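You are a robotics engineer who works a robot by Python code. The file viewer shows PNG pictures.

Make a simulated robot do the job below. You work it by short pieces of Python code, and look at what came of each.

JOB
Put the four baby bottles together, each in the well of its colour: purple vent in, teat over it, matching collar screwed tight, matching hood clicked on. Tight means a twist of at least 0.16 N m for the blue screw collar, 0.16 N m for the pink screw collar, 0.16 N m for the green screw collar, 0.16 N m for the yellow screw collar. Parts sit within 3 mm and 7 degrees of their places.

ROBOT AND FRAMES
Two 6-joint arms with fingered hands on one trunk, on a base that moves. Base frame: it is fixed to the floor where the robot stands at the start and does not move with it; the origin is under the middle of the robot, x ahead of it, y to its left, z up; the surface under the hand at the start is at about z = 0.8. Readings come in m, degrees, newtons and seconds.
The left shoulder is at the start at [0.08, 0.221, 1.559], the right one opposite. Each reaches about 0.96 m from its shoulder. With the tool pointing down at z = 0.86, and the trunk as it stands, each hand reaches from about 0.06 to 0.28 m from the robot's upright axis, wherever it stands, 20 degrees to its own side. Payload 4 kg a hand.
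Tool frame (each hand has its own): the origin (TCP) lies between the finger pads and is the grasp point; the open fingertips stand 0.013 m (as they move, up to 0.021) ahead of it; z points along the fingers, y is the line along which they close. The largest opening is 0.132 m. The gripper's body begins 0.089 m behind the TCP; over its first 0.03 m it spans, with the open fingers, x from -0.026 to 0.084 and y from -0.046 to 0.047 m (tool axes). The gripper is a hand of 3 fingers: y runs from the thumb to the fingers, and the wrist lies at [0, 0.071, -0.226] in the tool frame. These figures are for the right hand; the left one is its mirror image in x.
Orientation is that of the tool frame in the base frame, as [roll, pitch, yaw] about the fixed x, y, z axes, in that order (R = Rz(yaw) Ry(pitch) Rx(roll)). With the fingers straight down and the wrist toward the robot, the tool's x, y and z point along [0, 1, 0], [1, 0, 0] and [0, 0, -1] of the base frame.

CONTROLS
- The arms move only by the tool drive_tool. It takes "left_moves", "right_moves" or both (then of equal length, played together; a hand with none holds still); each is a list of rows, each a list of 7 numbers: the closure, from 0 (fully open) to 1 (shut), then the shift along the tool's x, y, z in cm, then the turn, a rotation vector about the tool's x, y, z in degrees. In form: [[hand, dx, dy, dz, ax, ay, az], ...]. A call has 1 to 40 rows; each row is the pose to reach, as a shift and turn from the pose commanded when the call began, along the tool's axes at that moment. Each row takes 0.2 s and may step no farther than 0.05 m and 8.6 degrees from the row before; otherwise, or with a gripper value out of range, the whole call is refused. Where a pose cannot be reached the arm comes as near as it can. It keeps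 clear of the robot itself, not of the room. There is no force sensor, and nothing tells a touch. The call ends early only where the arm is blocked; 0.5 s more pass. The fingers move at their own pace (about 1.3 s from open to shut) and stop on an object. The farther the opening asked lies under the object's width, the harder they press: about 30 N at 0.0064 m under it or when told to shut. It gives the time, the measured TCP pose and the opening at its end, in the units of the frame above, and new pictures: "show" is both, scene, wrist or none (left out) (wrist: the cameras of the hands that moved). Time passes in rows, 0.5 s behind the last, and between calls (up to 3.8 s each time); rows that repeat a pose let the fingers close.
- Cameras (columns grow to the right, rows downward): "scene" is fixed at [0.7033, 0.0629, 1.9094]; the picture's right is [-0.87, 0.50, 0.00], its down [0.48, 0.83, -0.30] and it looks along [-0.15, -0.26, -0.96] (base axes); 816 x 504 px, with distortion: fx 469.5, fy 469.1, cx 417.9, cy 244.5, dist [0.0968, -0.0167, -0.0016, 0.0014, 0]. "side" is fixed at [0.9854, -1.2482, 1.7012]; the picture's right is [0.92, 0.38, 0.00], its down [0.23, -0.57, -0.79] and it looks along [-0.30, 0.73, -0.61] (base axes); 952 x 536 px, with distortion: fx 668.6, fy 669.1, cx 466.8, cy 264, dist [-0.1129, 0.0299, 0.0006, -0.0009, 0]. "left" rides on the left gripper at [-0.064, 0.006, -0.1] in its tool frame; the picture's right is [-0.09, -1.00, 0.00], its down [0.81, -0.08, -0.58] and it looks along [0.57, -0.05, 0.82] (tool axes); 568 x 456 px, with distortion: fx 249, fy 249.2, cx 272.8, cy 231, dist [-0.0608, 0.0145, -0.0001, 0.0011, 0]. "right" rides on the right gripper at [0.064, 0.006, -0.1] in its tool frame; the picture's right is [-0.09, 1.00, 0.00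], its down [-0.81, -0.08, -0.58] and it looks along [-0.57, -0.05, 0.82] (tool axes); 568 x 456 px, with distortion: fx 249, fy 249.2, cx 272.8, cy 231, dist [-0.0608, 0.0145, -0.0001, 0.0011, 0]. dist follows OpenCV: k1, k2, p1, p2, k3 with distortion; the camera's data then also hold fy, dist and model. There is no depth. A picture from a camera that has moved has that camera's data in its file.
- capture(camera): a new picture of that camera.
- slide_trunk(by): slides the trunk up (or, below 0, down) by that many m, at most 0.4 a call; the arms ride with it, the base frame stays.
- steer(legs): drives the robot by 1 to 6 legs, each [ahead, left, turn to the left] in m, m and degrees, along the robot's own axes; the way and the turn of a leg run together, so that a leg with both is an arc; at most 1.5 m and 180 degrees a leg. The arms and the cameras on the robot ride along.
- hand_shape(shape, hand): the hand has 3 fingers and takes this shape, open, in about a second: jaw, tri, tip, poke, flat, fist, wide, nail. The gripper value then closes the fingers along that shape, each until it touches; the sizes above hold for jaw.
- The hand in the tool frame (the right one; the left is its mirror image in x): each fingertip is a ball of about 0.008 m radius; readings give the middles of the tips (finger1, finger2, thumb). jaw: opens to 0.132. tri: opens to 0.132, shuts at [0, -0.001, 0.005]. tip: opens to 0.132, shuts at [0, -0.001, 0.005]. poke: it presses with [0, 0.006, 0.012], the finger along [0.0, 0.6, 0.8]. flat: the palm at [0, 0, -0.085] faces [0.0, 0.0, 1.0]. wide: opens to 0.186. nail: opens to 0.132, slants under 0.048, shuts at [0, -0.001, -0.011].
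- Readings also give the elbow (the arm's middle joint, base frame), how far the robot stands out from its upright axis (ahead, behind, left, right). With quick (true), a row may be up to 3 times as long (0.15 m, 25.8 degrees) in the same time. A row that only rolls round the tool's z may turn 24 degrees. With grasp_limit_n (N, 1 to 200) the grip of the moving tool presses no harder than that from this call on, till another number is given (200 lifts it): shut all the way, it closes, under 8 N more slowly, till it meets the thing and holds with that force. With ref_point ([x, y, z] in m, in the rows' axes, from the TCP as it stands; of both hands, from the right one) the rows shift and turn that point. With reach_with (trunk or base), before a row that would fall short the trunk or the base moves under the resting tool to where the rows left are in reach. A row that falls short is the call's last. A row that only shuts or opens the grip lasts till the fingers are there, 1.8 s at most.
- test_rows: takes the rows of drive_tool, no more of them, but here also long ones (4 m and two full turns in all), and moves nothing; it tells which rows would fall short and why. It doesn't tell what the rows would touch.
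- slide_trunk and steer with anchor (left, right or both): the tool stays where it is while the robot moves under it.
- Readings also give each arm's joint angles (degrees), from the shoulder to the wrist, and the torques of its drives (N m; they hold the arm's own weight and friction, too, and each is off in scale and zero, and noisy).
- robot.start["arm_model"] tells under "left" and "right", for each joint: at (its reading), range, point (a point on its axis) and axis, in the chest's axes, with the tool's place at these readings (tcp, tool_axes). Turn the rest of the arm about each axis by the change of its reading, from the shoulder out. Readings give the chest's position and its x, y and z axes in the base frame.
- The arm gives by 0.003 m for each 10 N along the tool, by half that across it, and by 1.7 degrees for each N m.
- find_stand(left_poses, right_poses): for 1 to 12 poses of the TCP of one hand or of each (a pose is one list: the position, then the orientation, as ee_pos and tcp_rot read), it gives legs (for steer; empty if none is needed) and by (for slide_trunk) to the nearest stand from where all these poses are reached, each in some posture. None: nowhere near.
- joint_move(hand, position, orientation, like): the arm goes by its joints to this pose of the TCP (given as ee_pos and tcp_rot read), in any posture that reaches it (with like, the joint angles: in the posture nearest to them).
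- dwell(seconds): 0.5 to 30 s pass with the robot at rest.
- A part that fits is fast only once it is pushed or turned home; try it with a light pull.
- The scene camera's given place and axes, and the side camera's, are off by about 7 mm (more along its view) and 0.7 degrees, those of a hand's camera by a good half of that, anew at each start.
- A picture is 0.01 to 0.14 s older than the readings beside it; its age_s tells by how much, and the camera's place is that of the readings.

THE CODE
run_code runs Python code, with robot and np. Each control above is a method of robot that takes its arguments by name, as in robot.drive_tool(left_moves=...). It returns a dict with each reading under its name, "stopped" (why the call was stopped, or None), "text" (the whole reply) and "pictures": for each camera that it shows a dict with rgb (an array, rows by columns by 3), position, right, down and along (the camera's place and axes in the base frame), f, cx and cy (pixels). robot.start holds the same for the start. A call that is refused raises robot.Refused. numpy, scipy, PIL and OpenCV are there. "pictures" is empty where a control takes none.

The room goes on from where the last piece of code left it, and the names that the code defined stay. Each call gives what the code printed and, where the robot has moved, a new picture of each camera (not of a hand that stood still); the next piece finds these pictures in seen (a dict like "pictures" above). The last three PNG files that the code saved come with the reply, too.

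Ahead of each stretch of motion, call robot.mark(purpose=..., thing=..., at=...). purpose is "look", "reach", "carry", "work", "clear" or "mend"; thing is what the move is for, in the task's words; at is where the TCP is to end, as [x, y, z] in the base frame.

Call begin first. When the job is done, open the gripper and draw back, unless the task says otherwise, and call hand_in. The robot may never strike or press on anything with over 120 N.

Request:
begin()

```text
The code runs in /workdir/runs/start0.
time: 0.0
left_ee_pos: [0.5984, 0.2209, 0.9425]
left_tcp_rot: [-179.9, 0.0, 90.0]
left_finger_gap: 0.1321
left_shape: jaw
left_fingertips: [[-0.0123, 0.0741, 0.0042], [0.0119, 0.0738, 0.0041], [-0.0004, -0.0737, 0.0041]]
left_joint angles: [0.0, 38.8, 0.0, 37.1, 0.0, -115.8, 0.0]
left_joint torques: [0.17, 20.21, 1.38, 5.74, 0.04, -0.5, -0.04]
left_elbow: [0.3443, 0.2233, 1.2914]
right_ee_pos: [0.6003, -0.2207, 0.9421]
right_tcp_rot: [-179.9, 0.0, 90.0]
right_finger_gap: 0.1319
right_shape: jaw
right_fingertips: [[0.0124, 0.0743, 0.0053], [-0.012, 0.0736, 0.0052], [0.0, -0.0752, 0.0041]]
right_joint angles: [0.0, 38.9, 0.0, 36.8, 0.0, -115.6, 0.0]
right_joint torques: [0.37, 25.88, 1.91, 4.45, 0.08, -0.47, -0.04]
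right_elbow: [0.3426, -0.221, 1.2923]
trunk travel left (down, up): [-0.812, 0.028]
robot x, y, heading: [-0.0031, 0.0023, -0.1]
stands out: [0.726, 0.29, 0.293, 0.293]
chest position: [0.0067, -0.0006, 1.5581]
chest axes: [[1.0, 0.0, -0.0036], [0.0, 1.0, 0.0], [0.0036, 0.0, 1.0]]
at 0 s; pictures: scene, right, left, side
```

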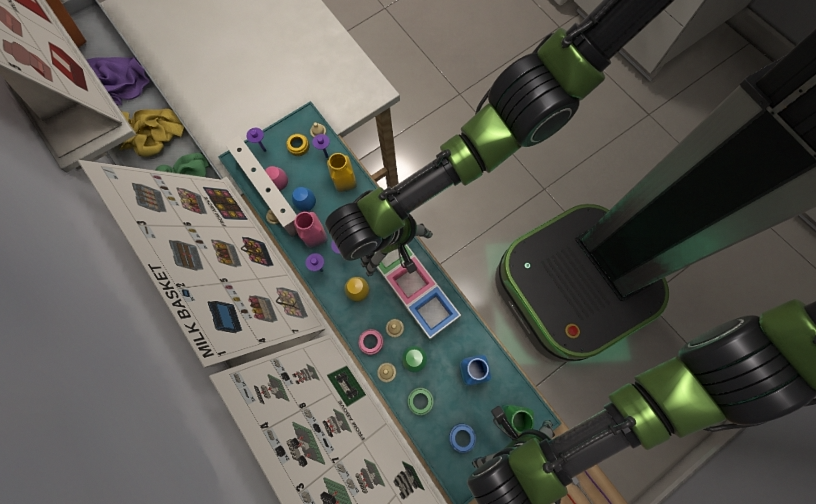

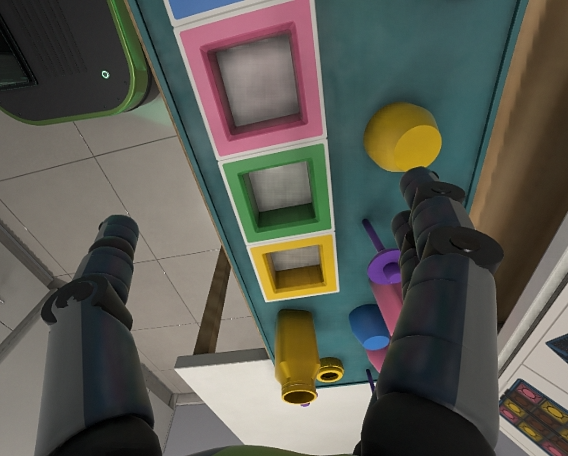

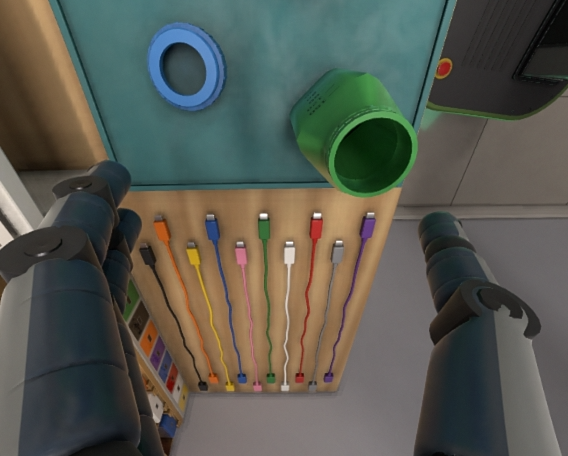

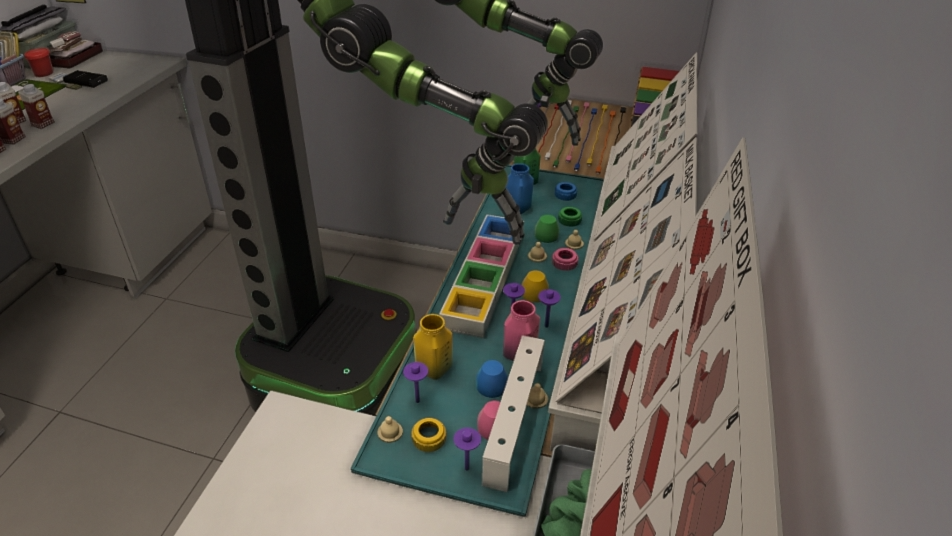

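```python
import numpy as np, cv2
from PIL import Image
S=robot.start
print(S.keys())
for k,v in S.items():
    if k not in('pictures','text'): print(k,v)
for c,p in S['pictures'].items():
    print(c,{k:(v if k!='rgb' else v.shape) for k,v in p.items()})
def crop(img,x0,y0,x1,y1,s,name):
    im=Image.fromarray(img[y0:y1,x0:x1]).resize((int((x1-x0)*s),int((y1-y0)*s)),Image.BICUBIC); im.save(name)
crop(S['pictures']['scene']['rgb'],200,90,420,320,5,'a.png')
crop(S['pictures']['scene']['rgb'],330,240,570,490,4.5,'b.png')
crop(S['pictures']['side']['rgb'],340,140,630,520,3.4,'c.png')
```

```text
dict_keys(['stopped', 'text', 'time', 'left_ee_pos', 'left_tcp_rot', 'left_finger_gap', 'left_shape', 'left_fingertips', 'left_joint angles', 'left_joint torques', 'left_elbow', 'right_ee_pos', 'right_tcp_rot', 'right_finger_gap', 'right_shape', 'right_fingertips', 'right_joint angles', 'right_joint torques', 'right_elbow', 'trunk travel left (down, up)', 'robot x, y, heading', 'stands out', 'chest position', 'chest axes', 'pictures', 'arm_model'])
stopped None
time 0.0
left_ee_pos [0.5984, 0.2209, 0.9425]
left_tcp_rot [-179.9, 0.0, 90.0]
left_finger_gap 0.1321
left_shape jaw
left_fingertips [[-0.0123, 0.0741, 0.0042], [0.0119, 0.0738, 0.0041], [-0.0004, -0.0737, 0.0041]]
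left_joint angles [0.0, 38.8, 0.0, 37.1, 0.0, -115.8, 0.0]
left_joint torques [0.17, 20.21, 1.38, 5.74, 0.04, -0.5, -0.04]
left_elbow [0.3443, 0.2233, 1.2914]
right_ee_pos [0.6003, -0.2207, 0.9421]
right_tcp_rot [-179.9, 0.0, 90.0]
right_finger_gap 0.1319
right_shape jaw
right_fingertips [[0.0124, 0.0743, 0.0053], [-0.012, 0.0736, 0.0052], [0.0, -0.0752, 0.0041]]
right_joint angles [0.0, 38.9, 0.0, 36.8, 0.0, -115.6, 0.0]
right_joint torques [0.37, 25.88, 1.91, 4.45, 0.08, -0.47, -0.04]
right_elbow [0.3426, -0.221, 1.2923]
trunk travel left (down, up) [-0.812, 0.028]
robot x, y, heading [-0.0031, 0.0023, -0.1]
stands out [0.726, 0.29, 0.293, 0.293]
chest position [0.0067, -0.0006, 1.5581]
chest axes [[1.0, 0.0, -0.0036], [0.0, 1.0, 0.0], [0.0036, 0.0, 1.0]]
arm_model {'left': {'at': [0.0, 38.8, 0.0, 37.13, 0.0, -115.8, 0.0], 'range': [[-107.0, 107.0], [-66.0, 124.0], [0.0, 0.0], [2.0, 147.0], [-164.0, 164.0], [-115.0, 115.0], [-172.0, 172.0]], 'point': [[0.074, 0.2208, 0.104], [0.0744, 0.2208, 0.0004], [0.1452, 0.2208, -0.087], [0.3399, 0.2208, -0.2671], [0.4371, 0.2208, -0.3301], [0.6629, 0.2209, -0.3859], [0.6182, 0.2209, -0.4398]], 'axis': [[-0.0036, 0.0, 1.0], [0.0, -1.0, 0.0], [0.0, 0.0, 0.0], [0.0, -1.0, 0.0], [-0.9709, 0.0, 0.2396], [0.0, -1.0, 0.0], [0.6382, 0.0001, 0.7699]], 'slides': [False, False, False, False, False, False, False], 'tcp': [0.5935, 0.2208, -0.6119], 'tool_axes': [[0.0, 1.0, 0.0], [1.0, 0.0, 0.006], [0.006, 0.0, -1.0]]}, 'right': {'at': [0.0, 38.93, 0.0, 36.81, 0.0, -115.61, 0.0], 'range': [[-107.0, 107.0], [-66.0, 124.0], [0.0, 0.0], [2.0, 147.0], [-164.0, 164.0], [-115.0, 115.0], [-172.0, 172.0]], 'point': [[0.074, -0.2208, 0.104], [0.0744, -0.2208, 0.0004], [0.1454, -0.2208, -0.0868], [0.3405, -0.2208, -0.2665], [0.4375, -0.2208, -0.3299], [0.6631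, -0.2208, -0.3864], [0.6184, -0.2208, -0.4402]], 'axis': [[0.0036, 0.0, -1.0], [0.0, -1.0, 0.0], [0.0, 0.0, 0.0], [0.0, -1.0, 0.0], [0.9701, 0.0, -0.2428], [0.0, -1.0, 0.0001], [-0.6383, -0.0001, -0.7698]], 'slides': [False, False, False, False, False, False, False], 'tcp': [0.5937, -0.2208, -0.6124], 'tool_axes': [[0.0, 1.0, -0.0001], [1.0, 0.0, 0.0058], [0.0058, -0.0001, -1.0]]}}
scene {'position': array([0.7033, 0.0629, 1.9094]), 'right': array([-0.8673,  0.4977,  0.    ]), 'down': array([ 0.4755,  0.8286, -0.2954]), 'along': array([-0.147 , -0.2562, -0.9554]), 'f': 469.5, 'cx': 417.9, 'cy': 244.5, 'fy': 469.1, 'dist': array([ 0.0968, -0.0167, -0.0016,  0.0014,  0.    ]), 'model': 'radial', 'age_s': 0.098, 'rgb': (504, 816, 3)}
right {'position': array([ 0.6057, -0.1569,  1.0422]), 'right': array([ 9.956e-01, -9.340e-02, -9.000e-04]), 'down': array([-0.0759, -0.815 ,  0.5745]), 'along': array([-0.0544, -0.5719, -0.8185]), 'f': 249.0, 'cx': 272.8, 'cy': 231.0, 'fy': 249.2, 'dist': array([-0.0608,  0.0145, -0.0001,  0.0011,  0.    ]), 'model': 'radial', 'age_s': 0.092, 'rgb': (456, 568, 3)}
left {'position': array([0.6066, 0.1568, 1.0425]), 'right': array([-0.9956, -0.0934,  0.0017]), 'down': array([-0.0755,  0.8145,  0.5753]), 'along': array([-0.0551,  0.5726, -0.8179]), 'f': 249.0, 'cx': 272.8, 'cy': 231.0, 'fy': 249.2, 'dist': array([-0.0608,  0.0145, -0.0001,  0.0011,  0.    ]), 'model': 'radial', 'age_s': 0.108, 'rgb': (456, 568, 3)}
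side {'position': array([ 0.9854, -1.2482,  1.7012]), 'right': array([0.924 , 0.3824, 0.    ]), 'down': array([ 0.234 , -0.5654, -0.7909]), 'along': array([-0.3025,  0.7308, -0.612 ]), 'f': 668.6, 'cx': 466.8, 'cy': 264.0, 'fy': 669.1, 'dist': array([-0.1129,  0.0299,  0.0006, -0.0009,  0.    ]), 'model': 'radial', 'age_s': 0.116, 'rgb': (536, 952, 3)}
at 0 s; pictures: a.png, b.png, c.png
```

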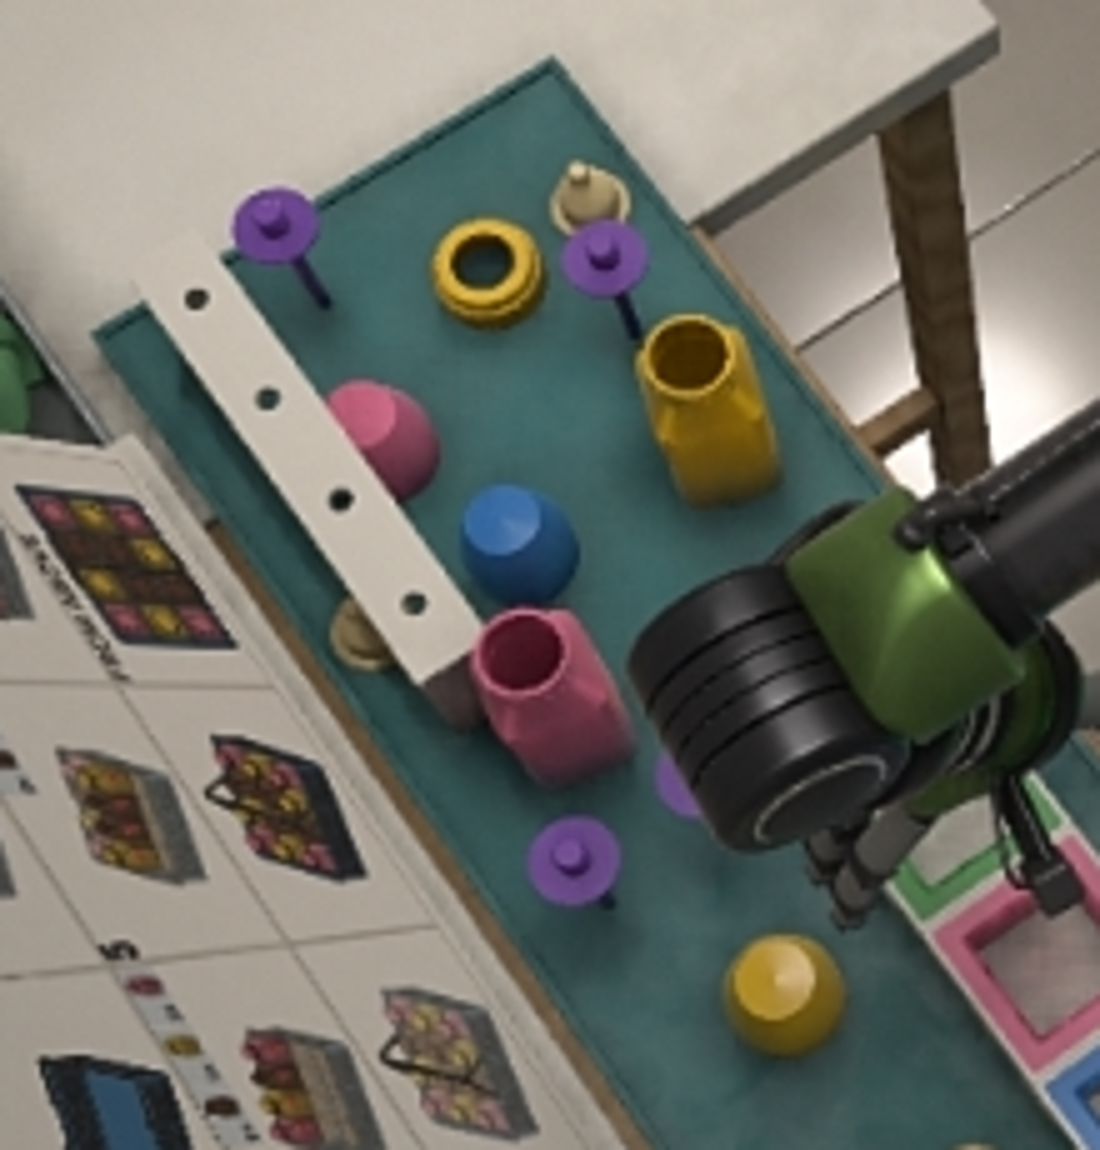

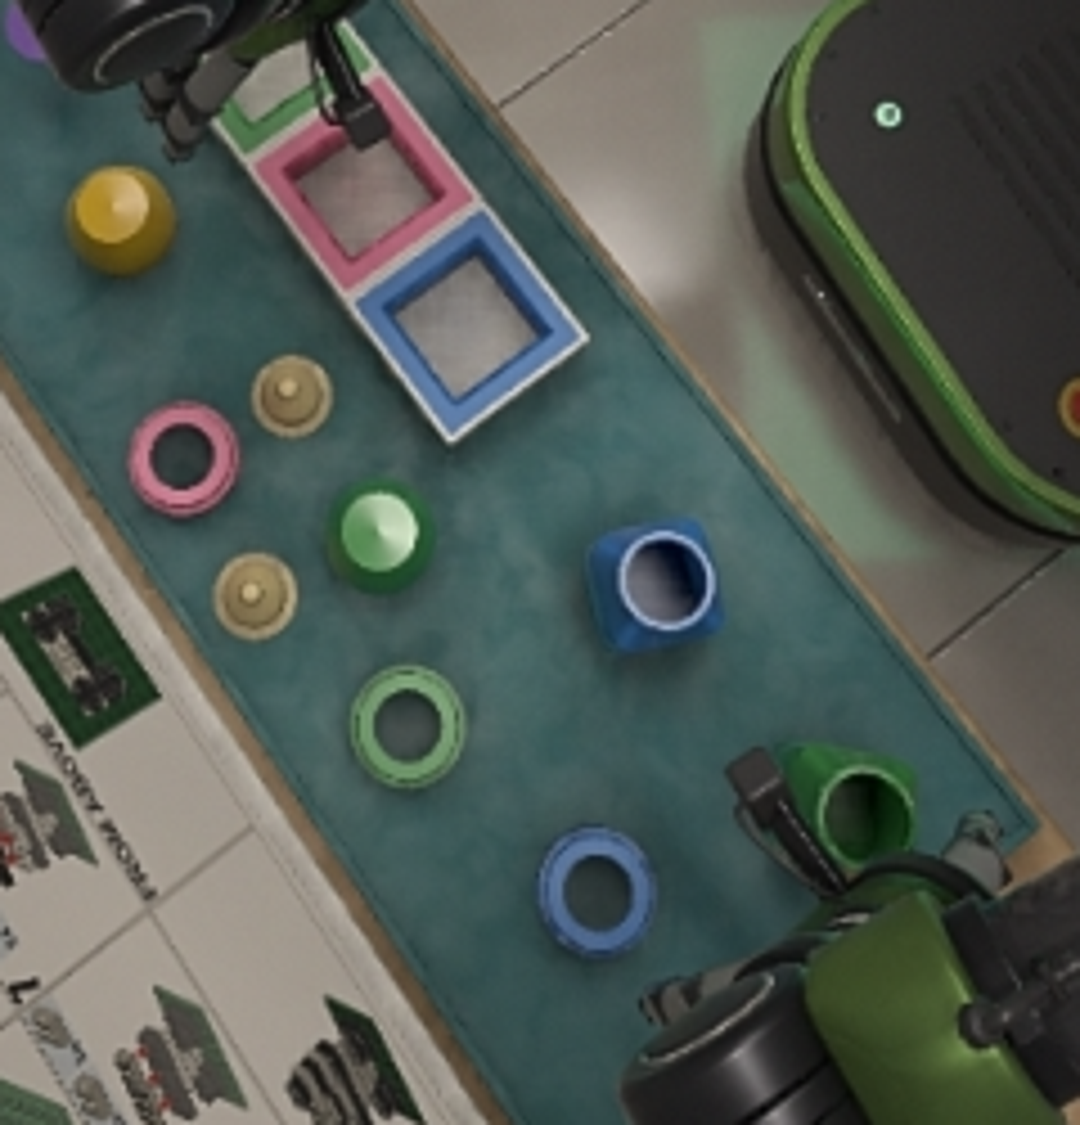

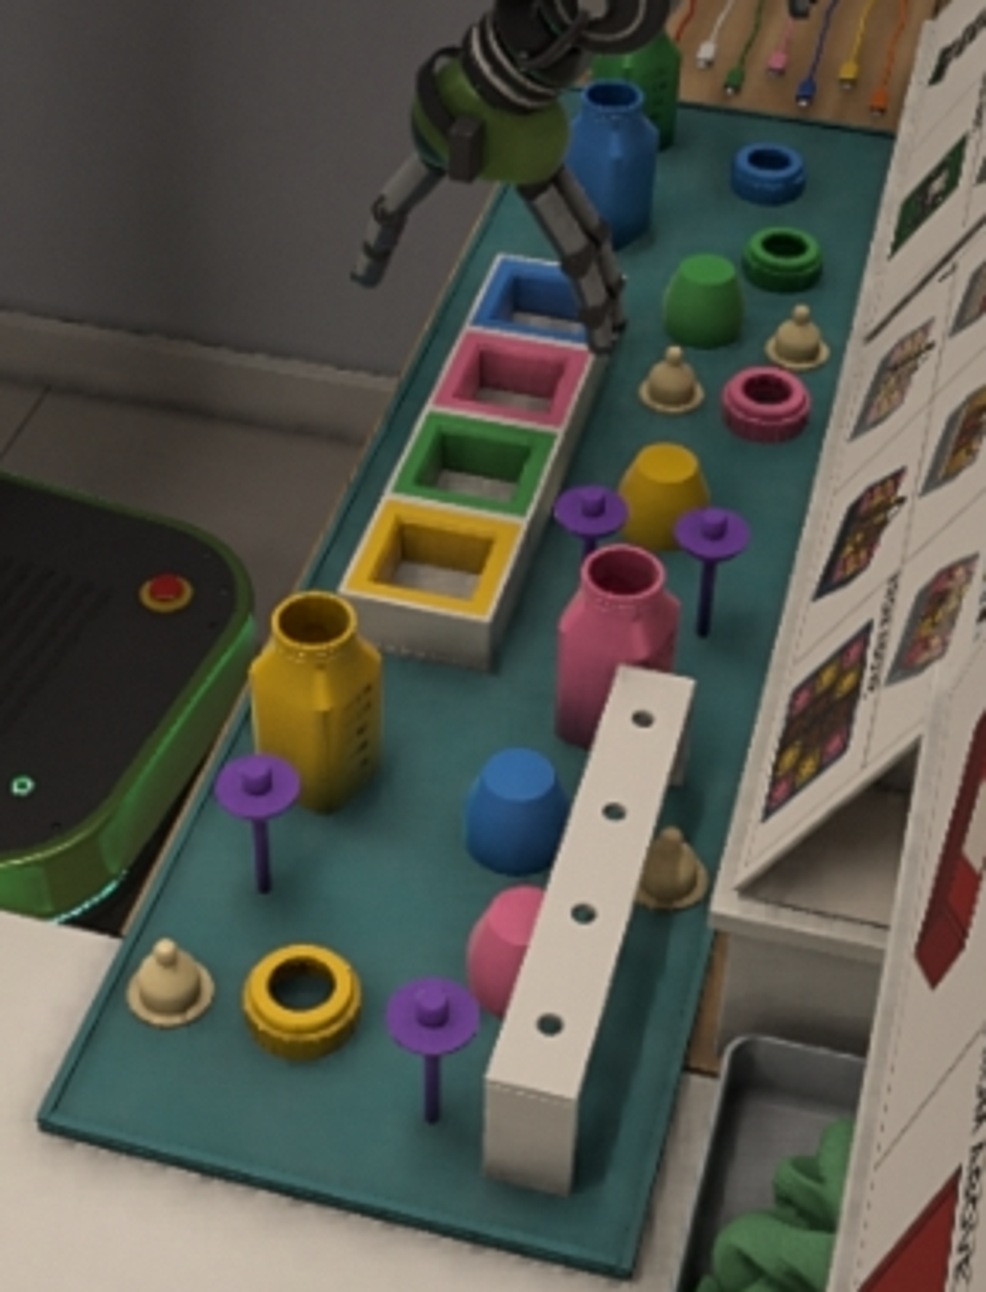

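```python
crop(S['pictures']['right']['rgb'],140,0,500,430,3,'a.png')
crop(S['pictures']['left']['rgb'],100,0,460,240,3.3,'b.png')
crop(S['pictures']['side']['rgb'],340,290,580,520,5,'c.png')
```

```text
at 0 s; pictures: a.png, b.png, c.png
```

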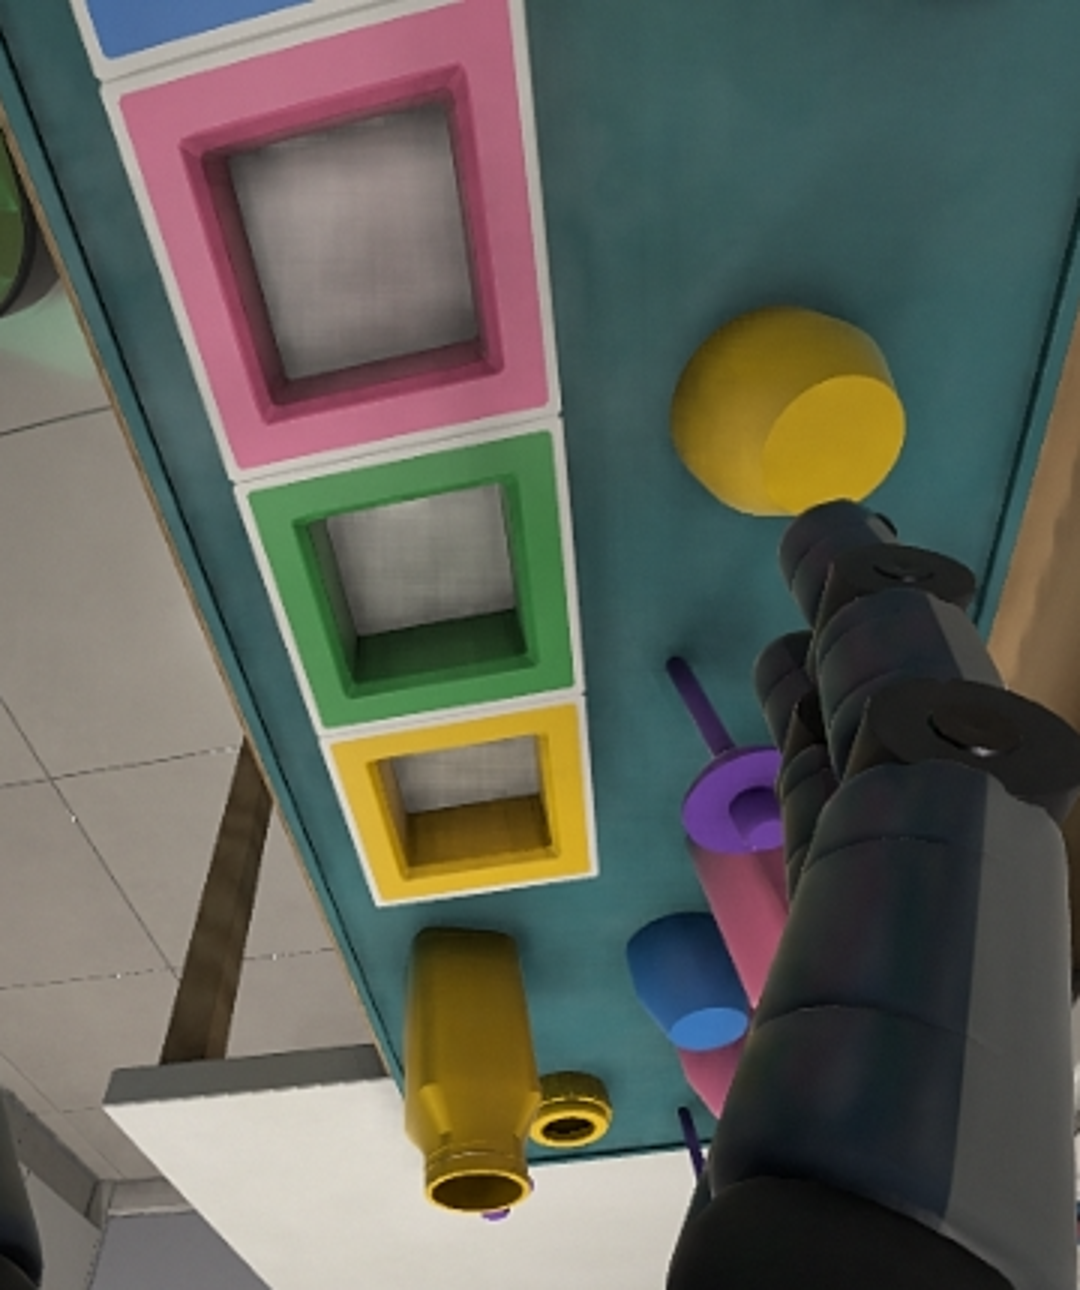

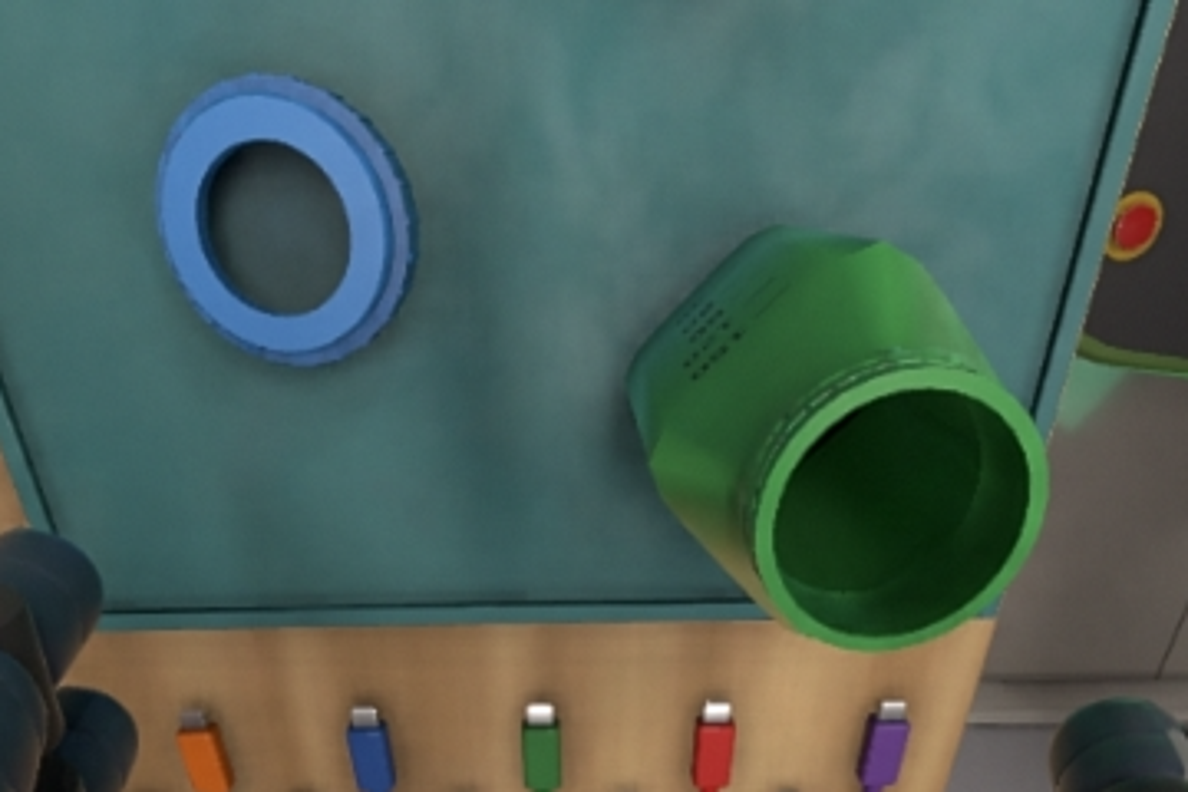

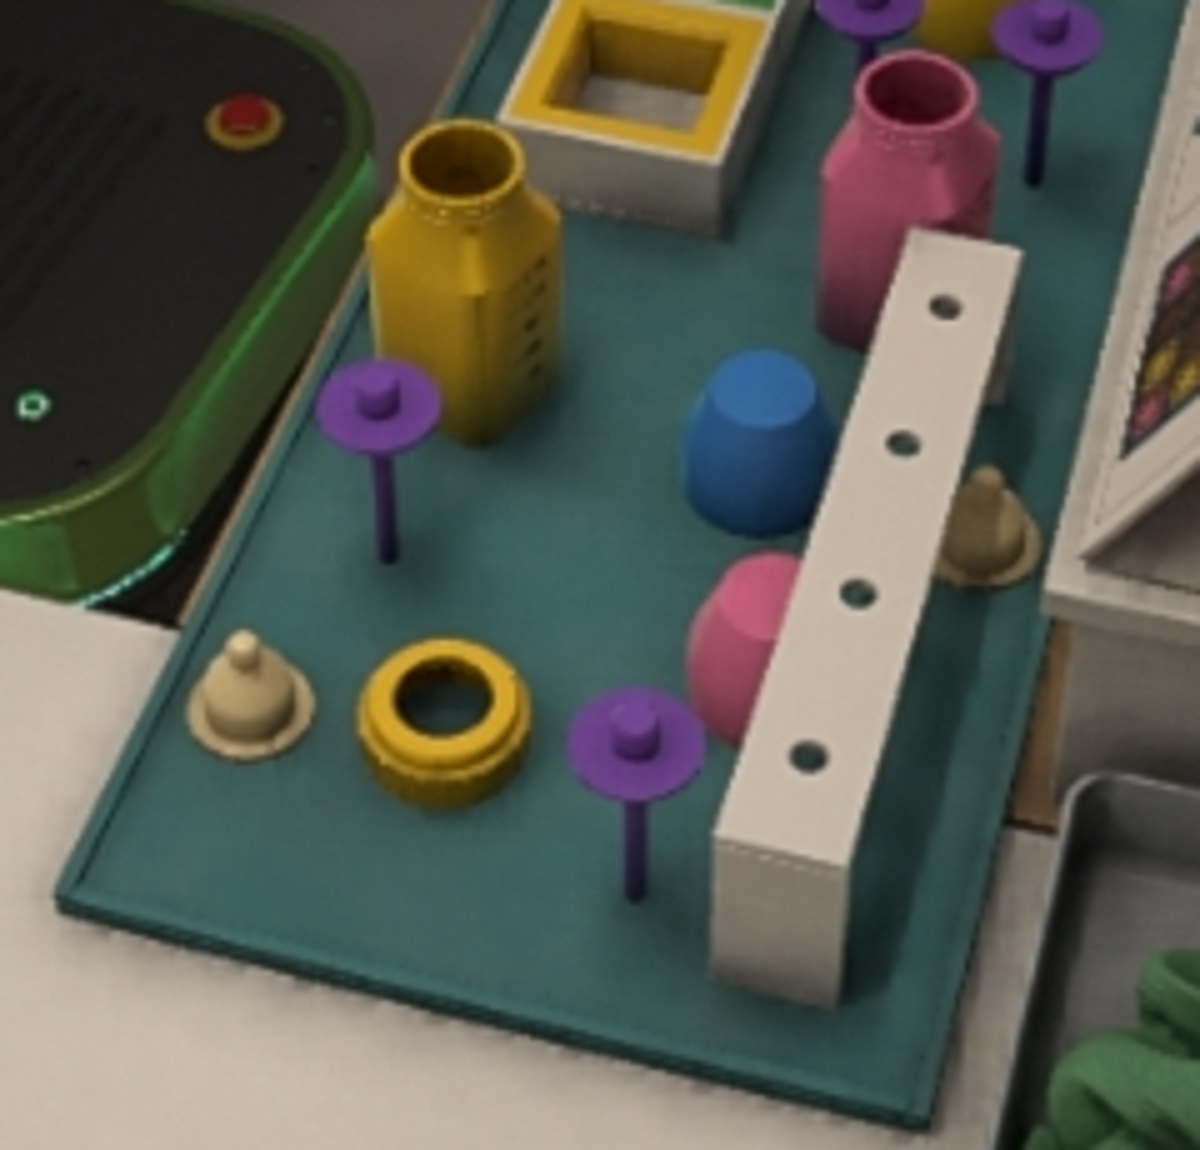

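```python
from scipy.spatial.transform import Rotation as Rot
from scipy.optimize import least_squares
class Cam:
    def __init__(s,p):
        s.pos=np.array(p['position'],float); R=np.array([p['right'],p['down'],p['along']],float)
        u,_,vt=np.linalg.svd(R); s.R=u@vt
        s.K=np.array([[p['f'],0,p['cx']],[0,p['fy'],p['cy']],[0,0,1.]]); s.dist=np.array(p['dist'],float); s.rgb=p.get('rgb')
    def copy(s):
        import copy; return copy.copy(s)
    def adj(s,d):
        c=s.copy(); c.pos=s.pos+s.R.T@np.array(d[:3]); c.R=Rot.from_rotvec(d[3:6]).as_matrix()@s.R; return c
    def proj(s,P):
        P=np.atleast_2d(np.array(P,float)); q=(P-s.pos)@s.R.T
        x=q[:,0]/q[:,2]; y=q[:,1]/q[:,2]; r2=x*x+y*y; k1,k2,p1,p2,k3=s.dist
        f=1+k1*r2+k2*r2*r2+k3*r2**3
        xd=x*f+2*p1*x*y+p2*(r2+2*x*x); yd=y*f+p1*(r2+2*y*y)+2*p2*x*y
        return np.stack([s.K[0,0]*xd+s.K[0,2],s.K[1,1]*yd+s.K[1,2]],1)
    def ray(s,uv):
        uv=np.array(uv,float).reshape(-1,1,2)
        n=cv2.undistortPointsIter(uv,s.K,s.dist,None,None,(3,50,1e-9)).reshape(-1,2)
        d=np.c_[n,np.ones(len(n))]@s.R
        return d/np.linalg.norm(d,axis=1)[:,None]
    def onz(s,uv,z):
        d=s.ray(uv); t=(z-s.pos[2])/d[:,2]; return s.pos+d*t[:,None]
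def tri(obs):
    A=np.zeros((3,3));b=np.zeros(3)
    for c,uv in obs:
        d=c.ray(uv)[0]; M=np.eye(3)-np.outer(d,d); A+=M; b+=M@c.pos
    P=np.linalg.solve(A,b)
    return P,[np.round(c.proj(P)[0]-np.array(uv),1).tolist() for c,uv in obs]
C0={k:Cam(v) for k,v in S['pictures'].items()}
def A(x,y): return (200+(x+.5)/5-.5,90+(y+.5)/5-.5)
def B(x,y): return (330+(x+.5)/4.5-.5,240+(y+.5)/4.5-.5)
def Cc(x,y): return (340+(x+.5)/3.4-.5,140+(y+.5)/3.4-.5)
def Rr(x,y): return (140+(x+.5)/3-.5,(y+.5)/3-.5)
def Ll(x,y): return (100+(x+.5)/3.3-.5,(y+.5)/3.3-.5)
def D(x,y): return (340+(x+.5)/5-.5,290+(y+.5)/5-.5)
OBS={
'hole1':dict(scene=A(196,298),side=D(808,757)),
'hole2':dict(scene=A(267,398),side=D(857,594)),
'hole3':dict(scene=A(340,499),side=D(903,443)),
'hole4':dict(scene=A(413,603),side=D(945,307)),
'rack_a':dict(scene=A(421,683),side=D(1022,250)),
'ventA_disc':dict(scene=A(276,225),side=D(637,744)),
'ventB_disc':dict(scene=A(605,259),side=D(378,406)),
'ventC_disc':dict(scene=A(574,861),side=Cc(713,534)),
'ventA_foot':dict(scene=A(325,303),side=D(635,898),right=Rr(684,1112)),
'ventC_foot':dict(scene=A(609,903),side=D(1034,182)),
'ventD_disc':dict(side=Cc(591,510),right=Rr(748,799)),
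'teatA_tip':dict(scene=A(580,174),side=D(244,648)),
'teatC_tip':dict(scene=B(287,388),side=Cc(674,357)),
'teatD_tip':dict(scene=B(253,594),side=Cc(801,316)),
'ycol':dict(scene=A(483,263),side=D(444,699),right=Rr(569,1126)),
'pcol':dict(scene=B(181,456),side=Cc(766,391)),
'gcol':dict(scene=B(408,726),side=Cc(783,249)),
'bcol':dict(scene=B(598,893),side=Cc(768,162),left=Ll(274,227)),
'ybot':dict(scene=A(689,354),side=D(462,163),right=Rr(478,1190)),
'pbot':dict(scene=A(519,651),side=D(916,89)),
'bbot':dict(scene=B(667,580),side=Cc(612,97)),
'gbot':dict(scene=B(865,815),left=Ll(901,510)),
'yhood':dict(scene=B(111,207),side=Cc(665,463),right=Rr(835,445)),
'bhood':dict(scene=A(503,524),side=D(765,388),right=Rr(708,1028)),
'ghood':dict(scene=B(380,529),side=Cc(706,270)),
'w_b_far':dict(scene=B(450,443)),
'w_b_near':dict(scene=B(589,337),side=Cc(497,255)),
'w_bp_near':dict(scene=B(480,201),side=Cc(466,328),right=Rr(101,82)),
'w_pg_near':dict(side=Cc(428,409),right=Rr(232,484)),
'w_pg_far':dict(scene=B(245,162),side=Cc(562,424),right=Rr(562,414)),
'w_gy_near':dict(side=Cc(386,495),right=Rr(319,737)),
'w_gy_far':dict(side=Cc(529,515),right=Rr(585,693)),
'w_y_near':dict(side=D(500,118),right=Rr(376,906)),
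'w_y_far':dict(side=D(722,162),right=Rr(597,876)),
'tray_nr':dict(scene=A(553,58),side=D(56,895)),
'tray_fr':dict(scene=A(92,333),side=D(932,1115)),
'tray_nl':dict(scene=B(1041,827),left=Ll(993,617)),
}
np.set_printoptions(precision=4,suppress=True,linewidth=160)
for k,o in OBS.items():
    if len(o)>1:
        P,r=tri([(C0[c],uv) for c,uv in o.items()]); print(k,P,list(o),r)
```

```text
hole1 [ 0.7961 -0.6426  0.8717] ['scene', 'side'] [[1.4, -1.1], [2.8, 0.5]]
hole2 [ 0.7886 -0.5773  0.8724] ['scene', 'side'] [[1.5, -1.2], [2.8, 0.5]]
hole3 [ 0.7811 -0.5118  0.8738] ['scene', 'side'] [[1.4, -1.1], [2.5, 0.4]]
hole4 [ 0.774  -0.4467  0.8744] ['scene', 'side'] [[1.4, -1.1], [2.3, 0.3]]
rack_a [ 0.789  -0.4089  0.8736] ['scene', 'side'] [[1.0, -0.8], [1.6, 0.2]]
ventA_disc [ 0.7464 -0.6593  0.8734] ['scene', 'side'] [[1.3, -1.1], [2.6, 0.5]]
ventB_disc [ 0.6144 -0.5648  0.875 ] ['scene', 'side'] [[1.5, -1.5], [3.0, 0.8]]
ventC_disc [ 0.765  -0.2961  0.8763] ['scene', 'side'] [[1.3, -1.0], [1.9, 0.2]]
ventA_foot [ 0.7461 -0.6624  0.8046] ['scene', 'side', 'right'] [[0.0, -3.7], [2.0, -1.9], [0.8, -4.0]]
ventC_foot [ 0.7646 -0.2953  0.7996] ['scene', 'side'] [[1.1, -0.9], [1.8, 0.2]]
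ventD_disc [ 0.6934 -0.3132  0.8845] ['side', 'right'] [[-0.5, 0.1], [1.2, -0.3]]
teatA_tip [ 0.6001 -0.6422  0.8296] ['scene', 'side'] [[1.3, -1.4], [2.9, 0.8]]
teatC_tip [ 0.6786 -0.0864  0.8331] ['scene', 'side'] [[1.3, -1.2], [1.8, 0.2]]
teatD_tip [ 0.7418 -0.0073  0.8318] ['scene', 'side'] [[1.1, -1.0], [1.4, 0.1]]
ycol [ 0.6656 -0.6291  0.8255] ['scene', 'side', 'right'] [[0.3, -3.3], [2.4, -1.4], [0.6, -3.5]]
pcol [ 0.7411 -0.0848  0.8226] ['scene', 'side'] [[1.3, -1.2], [1.8, 0.2]]
gcol [0.7059 0.0829 0.8212] ['scene', 'side'] [[1.2, -1.2], [1.5, 0.1]]
bcol [0.6678 0.1776 0.8331] ['scene', 'side', 'left'] [[-2.8, -6.0], [1.7, -0.7], [5.0, 16.7]]
ybot [ 0.6069 -0.4808  0.9158] ['scene', 'side', 'right'] [[0.5, -2.8], [2.3, -1.1], [0.5, -4.2]]
pbot [ 0.7401 -0.384   0.9124] ['scene', 'side'] [[1.4, -1.2], [2.4, 0.4]]
bbot [0.5727 0.0856 0.9123] ['scene', 'side'] [[1.1, -1.1], [1.4, 0.3]]
gbot [0.5484 0.2047 0.9016] ['scene', 'left'] [[-0.8, -4.9], [-9.9, 13.1]]
yhood [ 0.7121 -0.2156  0.8512] ['scene', 'side', 'right'] [[0.0, -3.7], [1.6, 0.2], [2.0, -9.3]]
bhood [ 0.7196 -0.4816  0.8508] ['scene', 'side', 'right'] [[0.4, -3.7], [1.5, -1.5], [1.7, -5.2]]
ghood [ 0.6729 -0.0022  0.8475] ['scene', 'side'] [[1.1, -1.1], [1.5, 0.2]]
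w_b_near [ 0.5341 -0.032   0.8418] ['scene', 'side'] [[1.3, -1.3], [1.7, 0.4]]
w_bp_near [ 0.5459 -0.1248  0.843 ] ['scene', 'side', 'right'] [[0.2, -3.3], [0.7, 1.1], [-0.1, -14.2]]
w_pg_near [ 0.5559 -0.2195  0.8498] ['side', 'right'] [[-0.4, -0.1], [1.0, -0.3]]
w_pg_far [ 0.6418 -0.2025  0.8503] ['scene', 'side', 'right'] [[-0.1, -3.7], [1.5, 0.3], [0.7, -9.7]]
w_gy_near [ 0.5655 -0.3059  0.8498] ['side', 'right'] [[-0.2, -0.1], [0.4, -0.2]]
w_gy_far [ 0.6508 -0.2942  0.8527] ['side', 'right'] [[-0.2, -0.0], [0.4, -0.1]]
w_y_near [ 0.5746 -0.3922  0.8497] ['side', 'right'] [[-0.2, -0.1], [0.4, -0.2]]
w_y_far [ 0.6612 -0.383   0.8495] ['side', 'right'] [[-0.5, -0.1], [0.8, -0.3]]
tray_nr [ 0.5777 -0.7329  0.798 ] ['scene', 'side'] [[1.3, -1.6], [3.3, 1.0]]
tray_fr [ 0.8584 -0.6997  0.7971] ['scene', 'side'] [[1.0, -0.7], [2.0, 0.3]]
tray_nl [0.4611 0.2657 0.7964] ['scene', 'left'] [[-0.6, -4.6], [-6.3, 6.5]]
at 0 s; pictures: none, as the robot has not moved
```

```python
def Rm(rpy): return Rot.from_euler('xyz',rpy,degrees=True).as_matrix()
def view(cam,x0,y0,x1,y1,s,name=None,pts=(),curves=(),grid=10,gamma=1.0,img=None):
    img=cam.rgb if img is None else img
    H,W=img.shape[:2]; x0=int(max(0,x0));y0=int(max(0,y0));x1=int(min(W,x1));y1=int(min(H,y1))
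    im=cv2.resize(img[y0:y1,x0:x1],None,fx=s,fy=s,interpolation=cv2.INTER_CUBIC)
    if gamma!=1: im=(255*(im/255.)**gamma).astype(np.uint8)
    im=np.ascontiguousarray(im)
    T=lambda uv:((np.array(uv)-[x0,y0]+.5)*s-.5)
    if grid:
        for x in range((x0//grid+1)*grid,x1,grid):
            X=int(T((x,0))[0]); cv2.line(im,(X,0),(X,6),(255,255,255),1); cv2.putText(im,str(x),(X-12,18),0,0.35,(255,255,0),1)
        for y in range((y0//grid+1)*grid,y1,grid):
            Y=int(T((0,y))[1]); cv2.line(im,(0,Y),(6,Y),(255,255,255),1); cv2.putText(im,str(y),(8,Y+4),0,0.35,(255,255,0),1)
    for p in pts:
        q=T(cam.proj(p)[0] if len(p)==3 else p)
        if np.all(np.abs(q)<1e4): cv2.drawMarker(im,(int(round(q[0])),int(round(q[1]))),(255,0,0),cv2.MARKER_CROSS,9,1)
    for c in curves:
        c=np.array(c); 
        if c.shape[1]==3:
            if np.any((c-cam.pos)@cam.R[2]<0.01): continue
            c=cam.proj(c)
        q=T(c)
        if np.all(np.abs(q)<2e4): cv2.polylines(im,[np.round(q*16).astype(np.int32)],False,(255,255,255),1,cv2.LINE_AA,4)
    if name: Image.fromarray(im).save(name)
    return im
def circ(c,r,n=48,ax=(0,0,1)):
    ax=np.array(ax,float);ax/=np.linalg.norm(ax); u=np.cross(ax,[0.3,0.9,0.1]);u/=np.linalg.norm(u);v=np.cross(ax,u)
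    t=np.linspace(0,2*np.pi,n+1); return np.array(c)+r*(np.outer(np.cos(t),u)+np.outer(np.sin(t),v))
def ball(cam,c,r): return circ(c,r,ax=np.array(c)-cam.pos)
def tips(r,h): return np.array(r[h+'_ee_pos'])+np.array(r[h+'_fingertips'])@Rm(r[h+'_tcp_rot']).T
def tile(ims,name,cols=2):
    H=max(i.shape[0] for i in ims);W=max(i.shape[1] for i in ims); rows=(len(ims)+cols-1)//cols
    o=np.zeros((H*rows,W*cols,3),np.uint8)
    for k,i in enumerate(ims): o[k//cols*H:k//cols*H+i.shape[0],k%cols*W:k%cols*W+i.shape[1]]=i
    Image.fromarray(o).save(name)
TP=np.r_[tips(S,'left'),tips(S,'right')]; print(TP)
ims=[]
for cn,box in (('scene',(355,215,445,285)),('scene',(465,410,565,480)),('side',(435,180,535,250)),('side',(510,90,610,160))):
    c=C0[cn]; ims.append(view(c,*box,7,curves=[ball(c,p,0.008) for p in TP],gamma=0.6))
tile(ims,'a.png')
tile([view(C0[cn],0,100,568,400,2.4,curves=[ball(C0[cn],p,0.008) for p in TP],gamma=0.6,grid=20) for cn in('left','right')],'b.png',1)
```

```text
[[ 0.6725  0.2086  0.9382]
 [ 0.6722  0.2328  0.9383]
 [ 0.5247  0.2205  0.9385]
 [ 0.6746 -0.2083  0.9367]
 [ 0.6739 -0.2327  0.9368]
 [ 0.5251 -0.2207  0.9381]]
at 0 s; pictures: a.png, b.png
```

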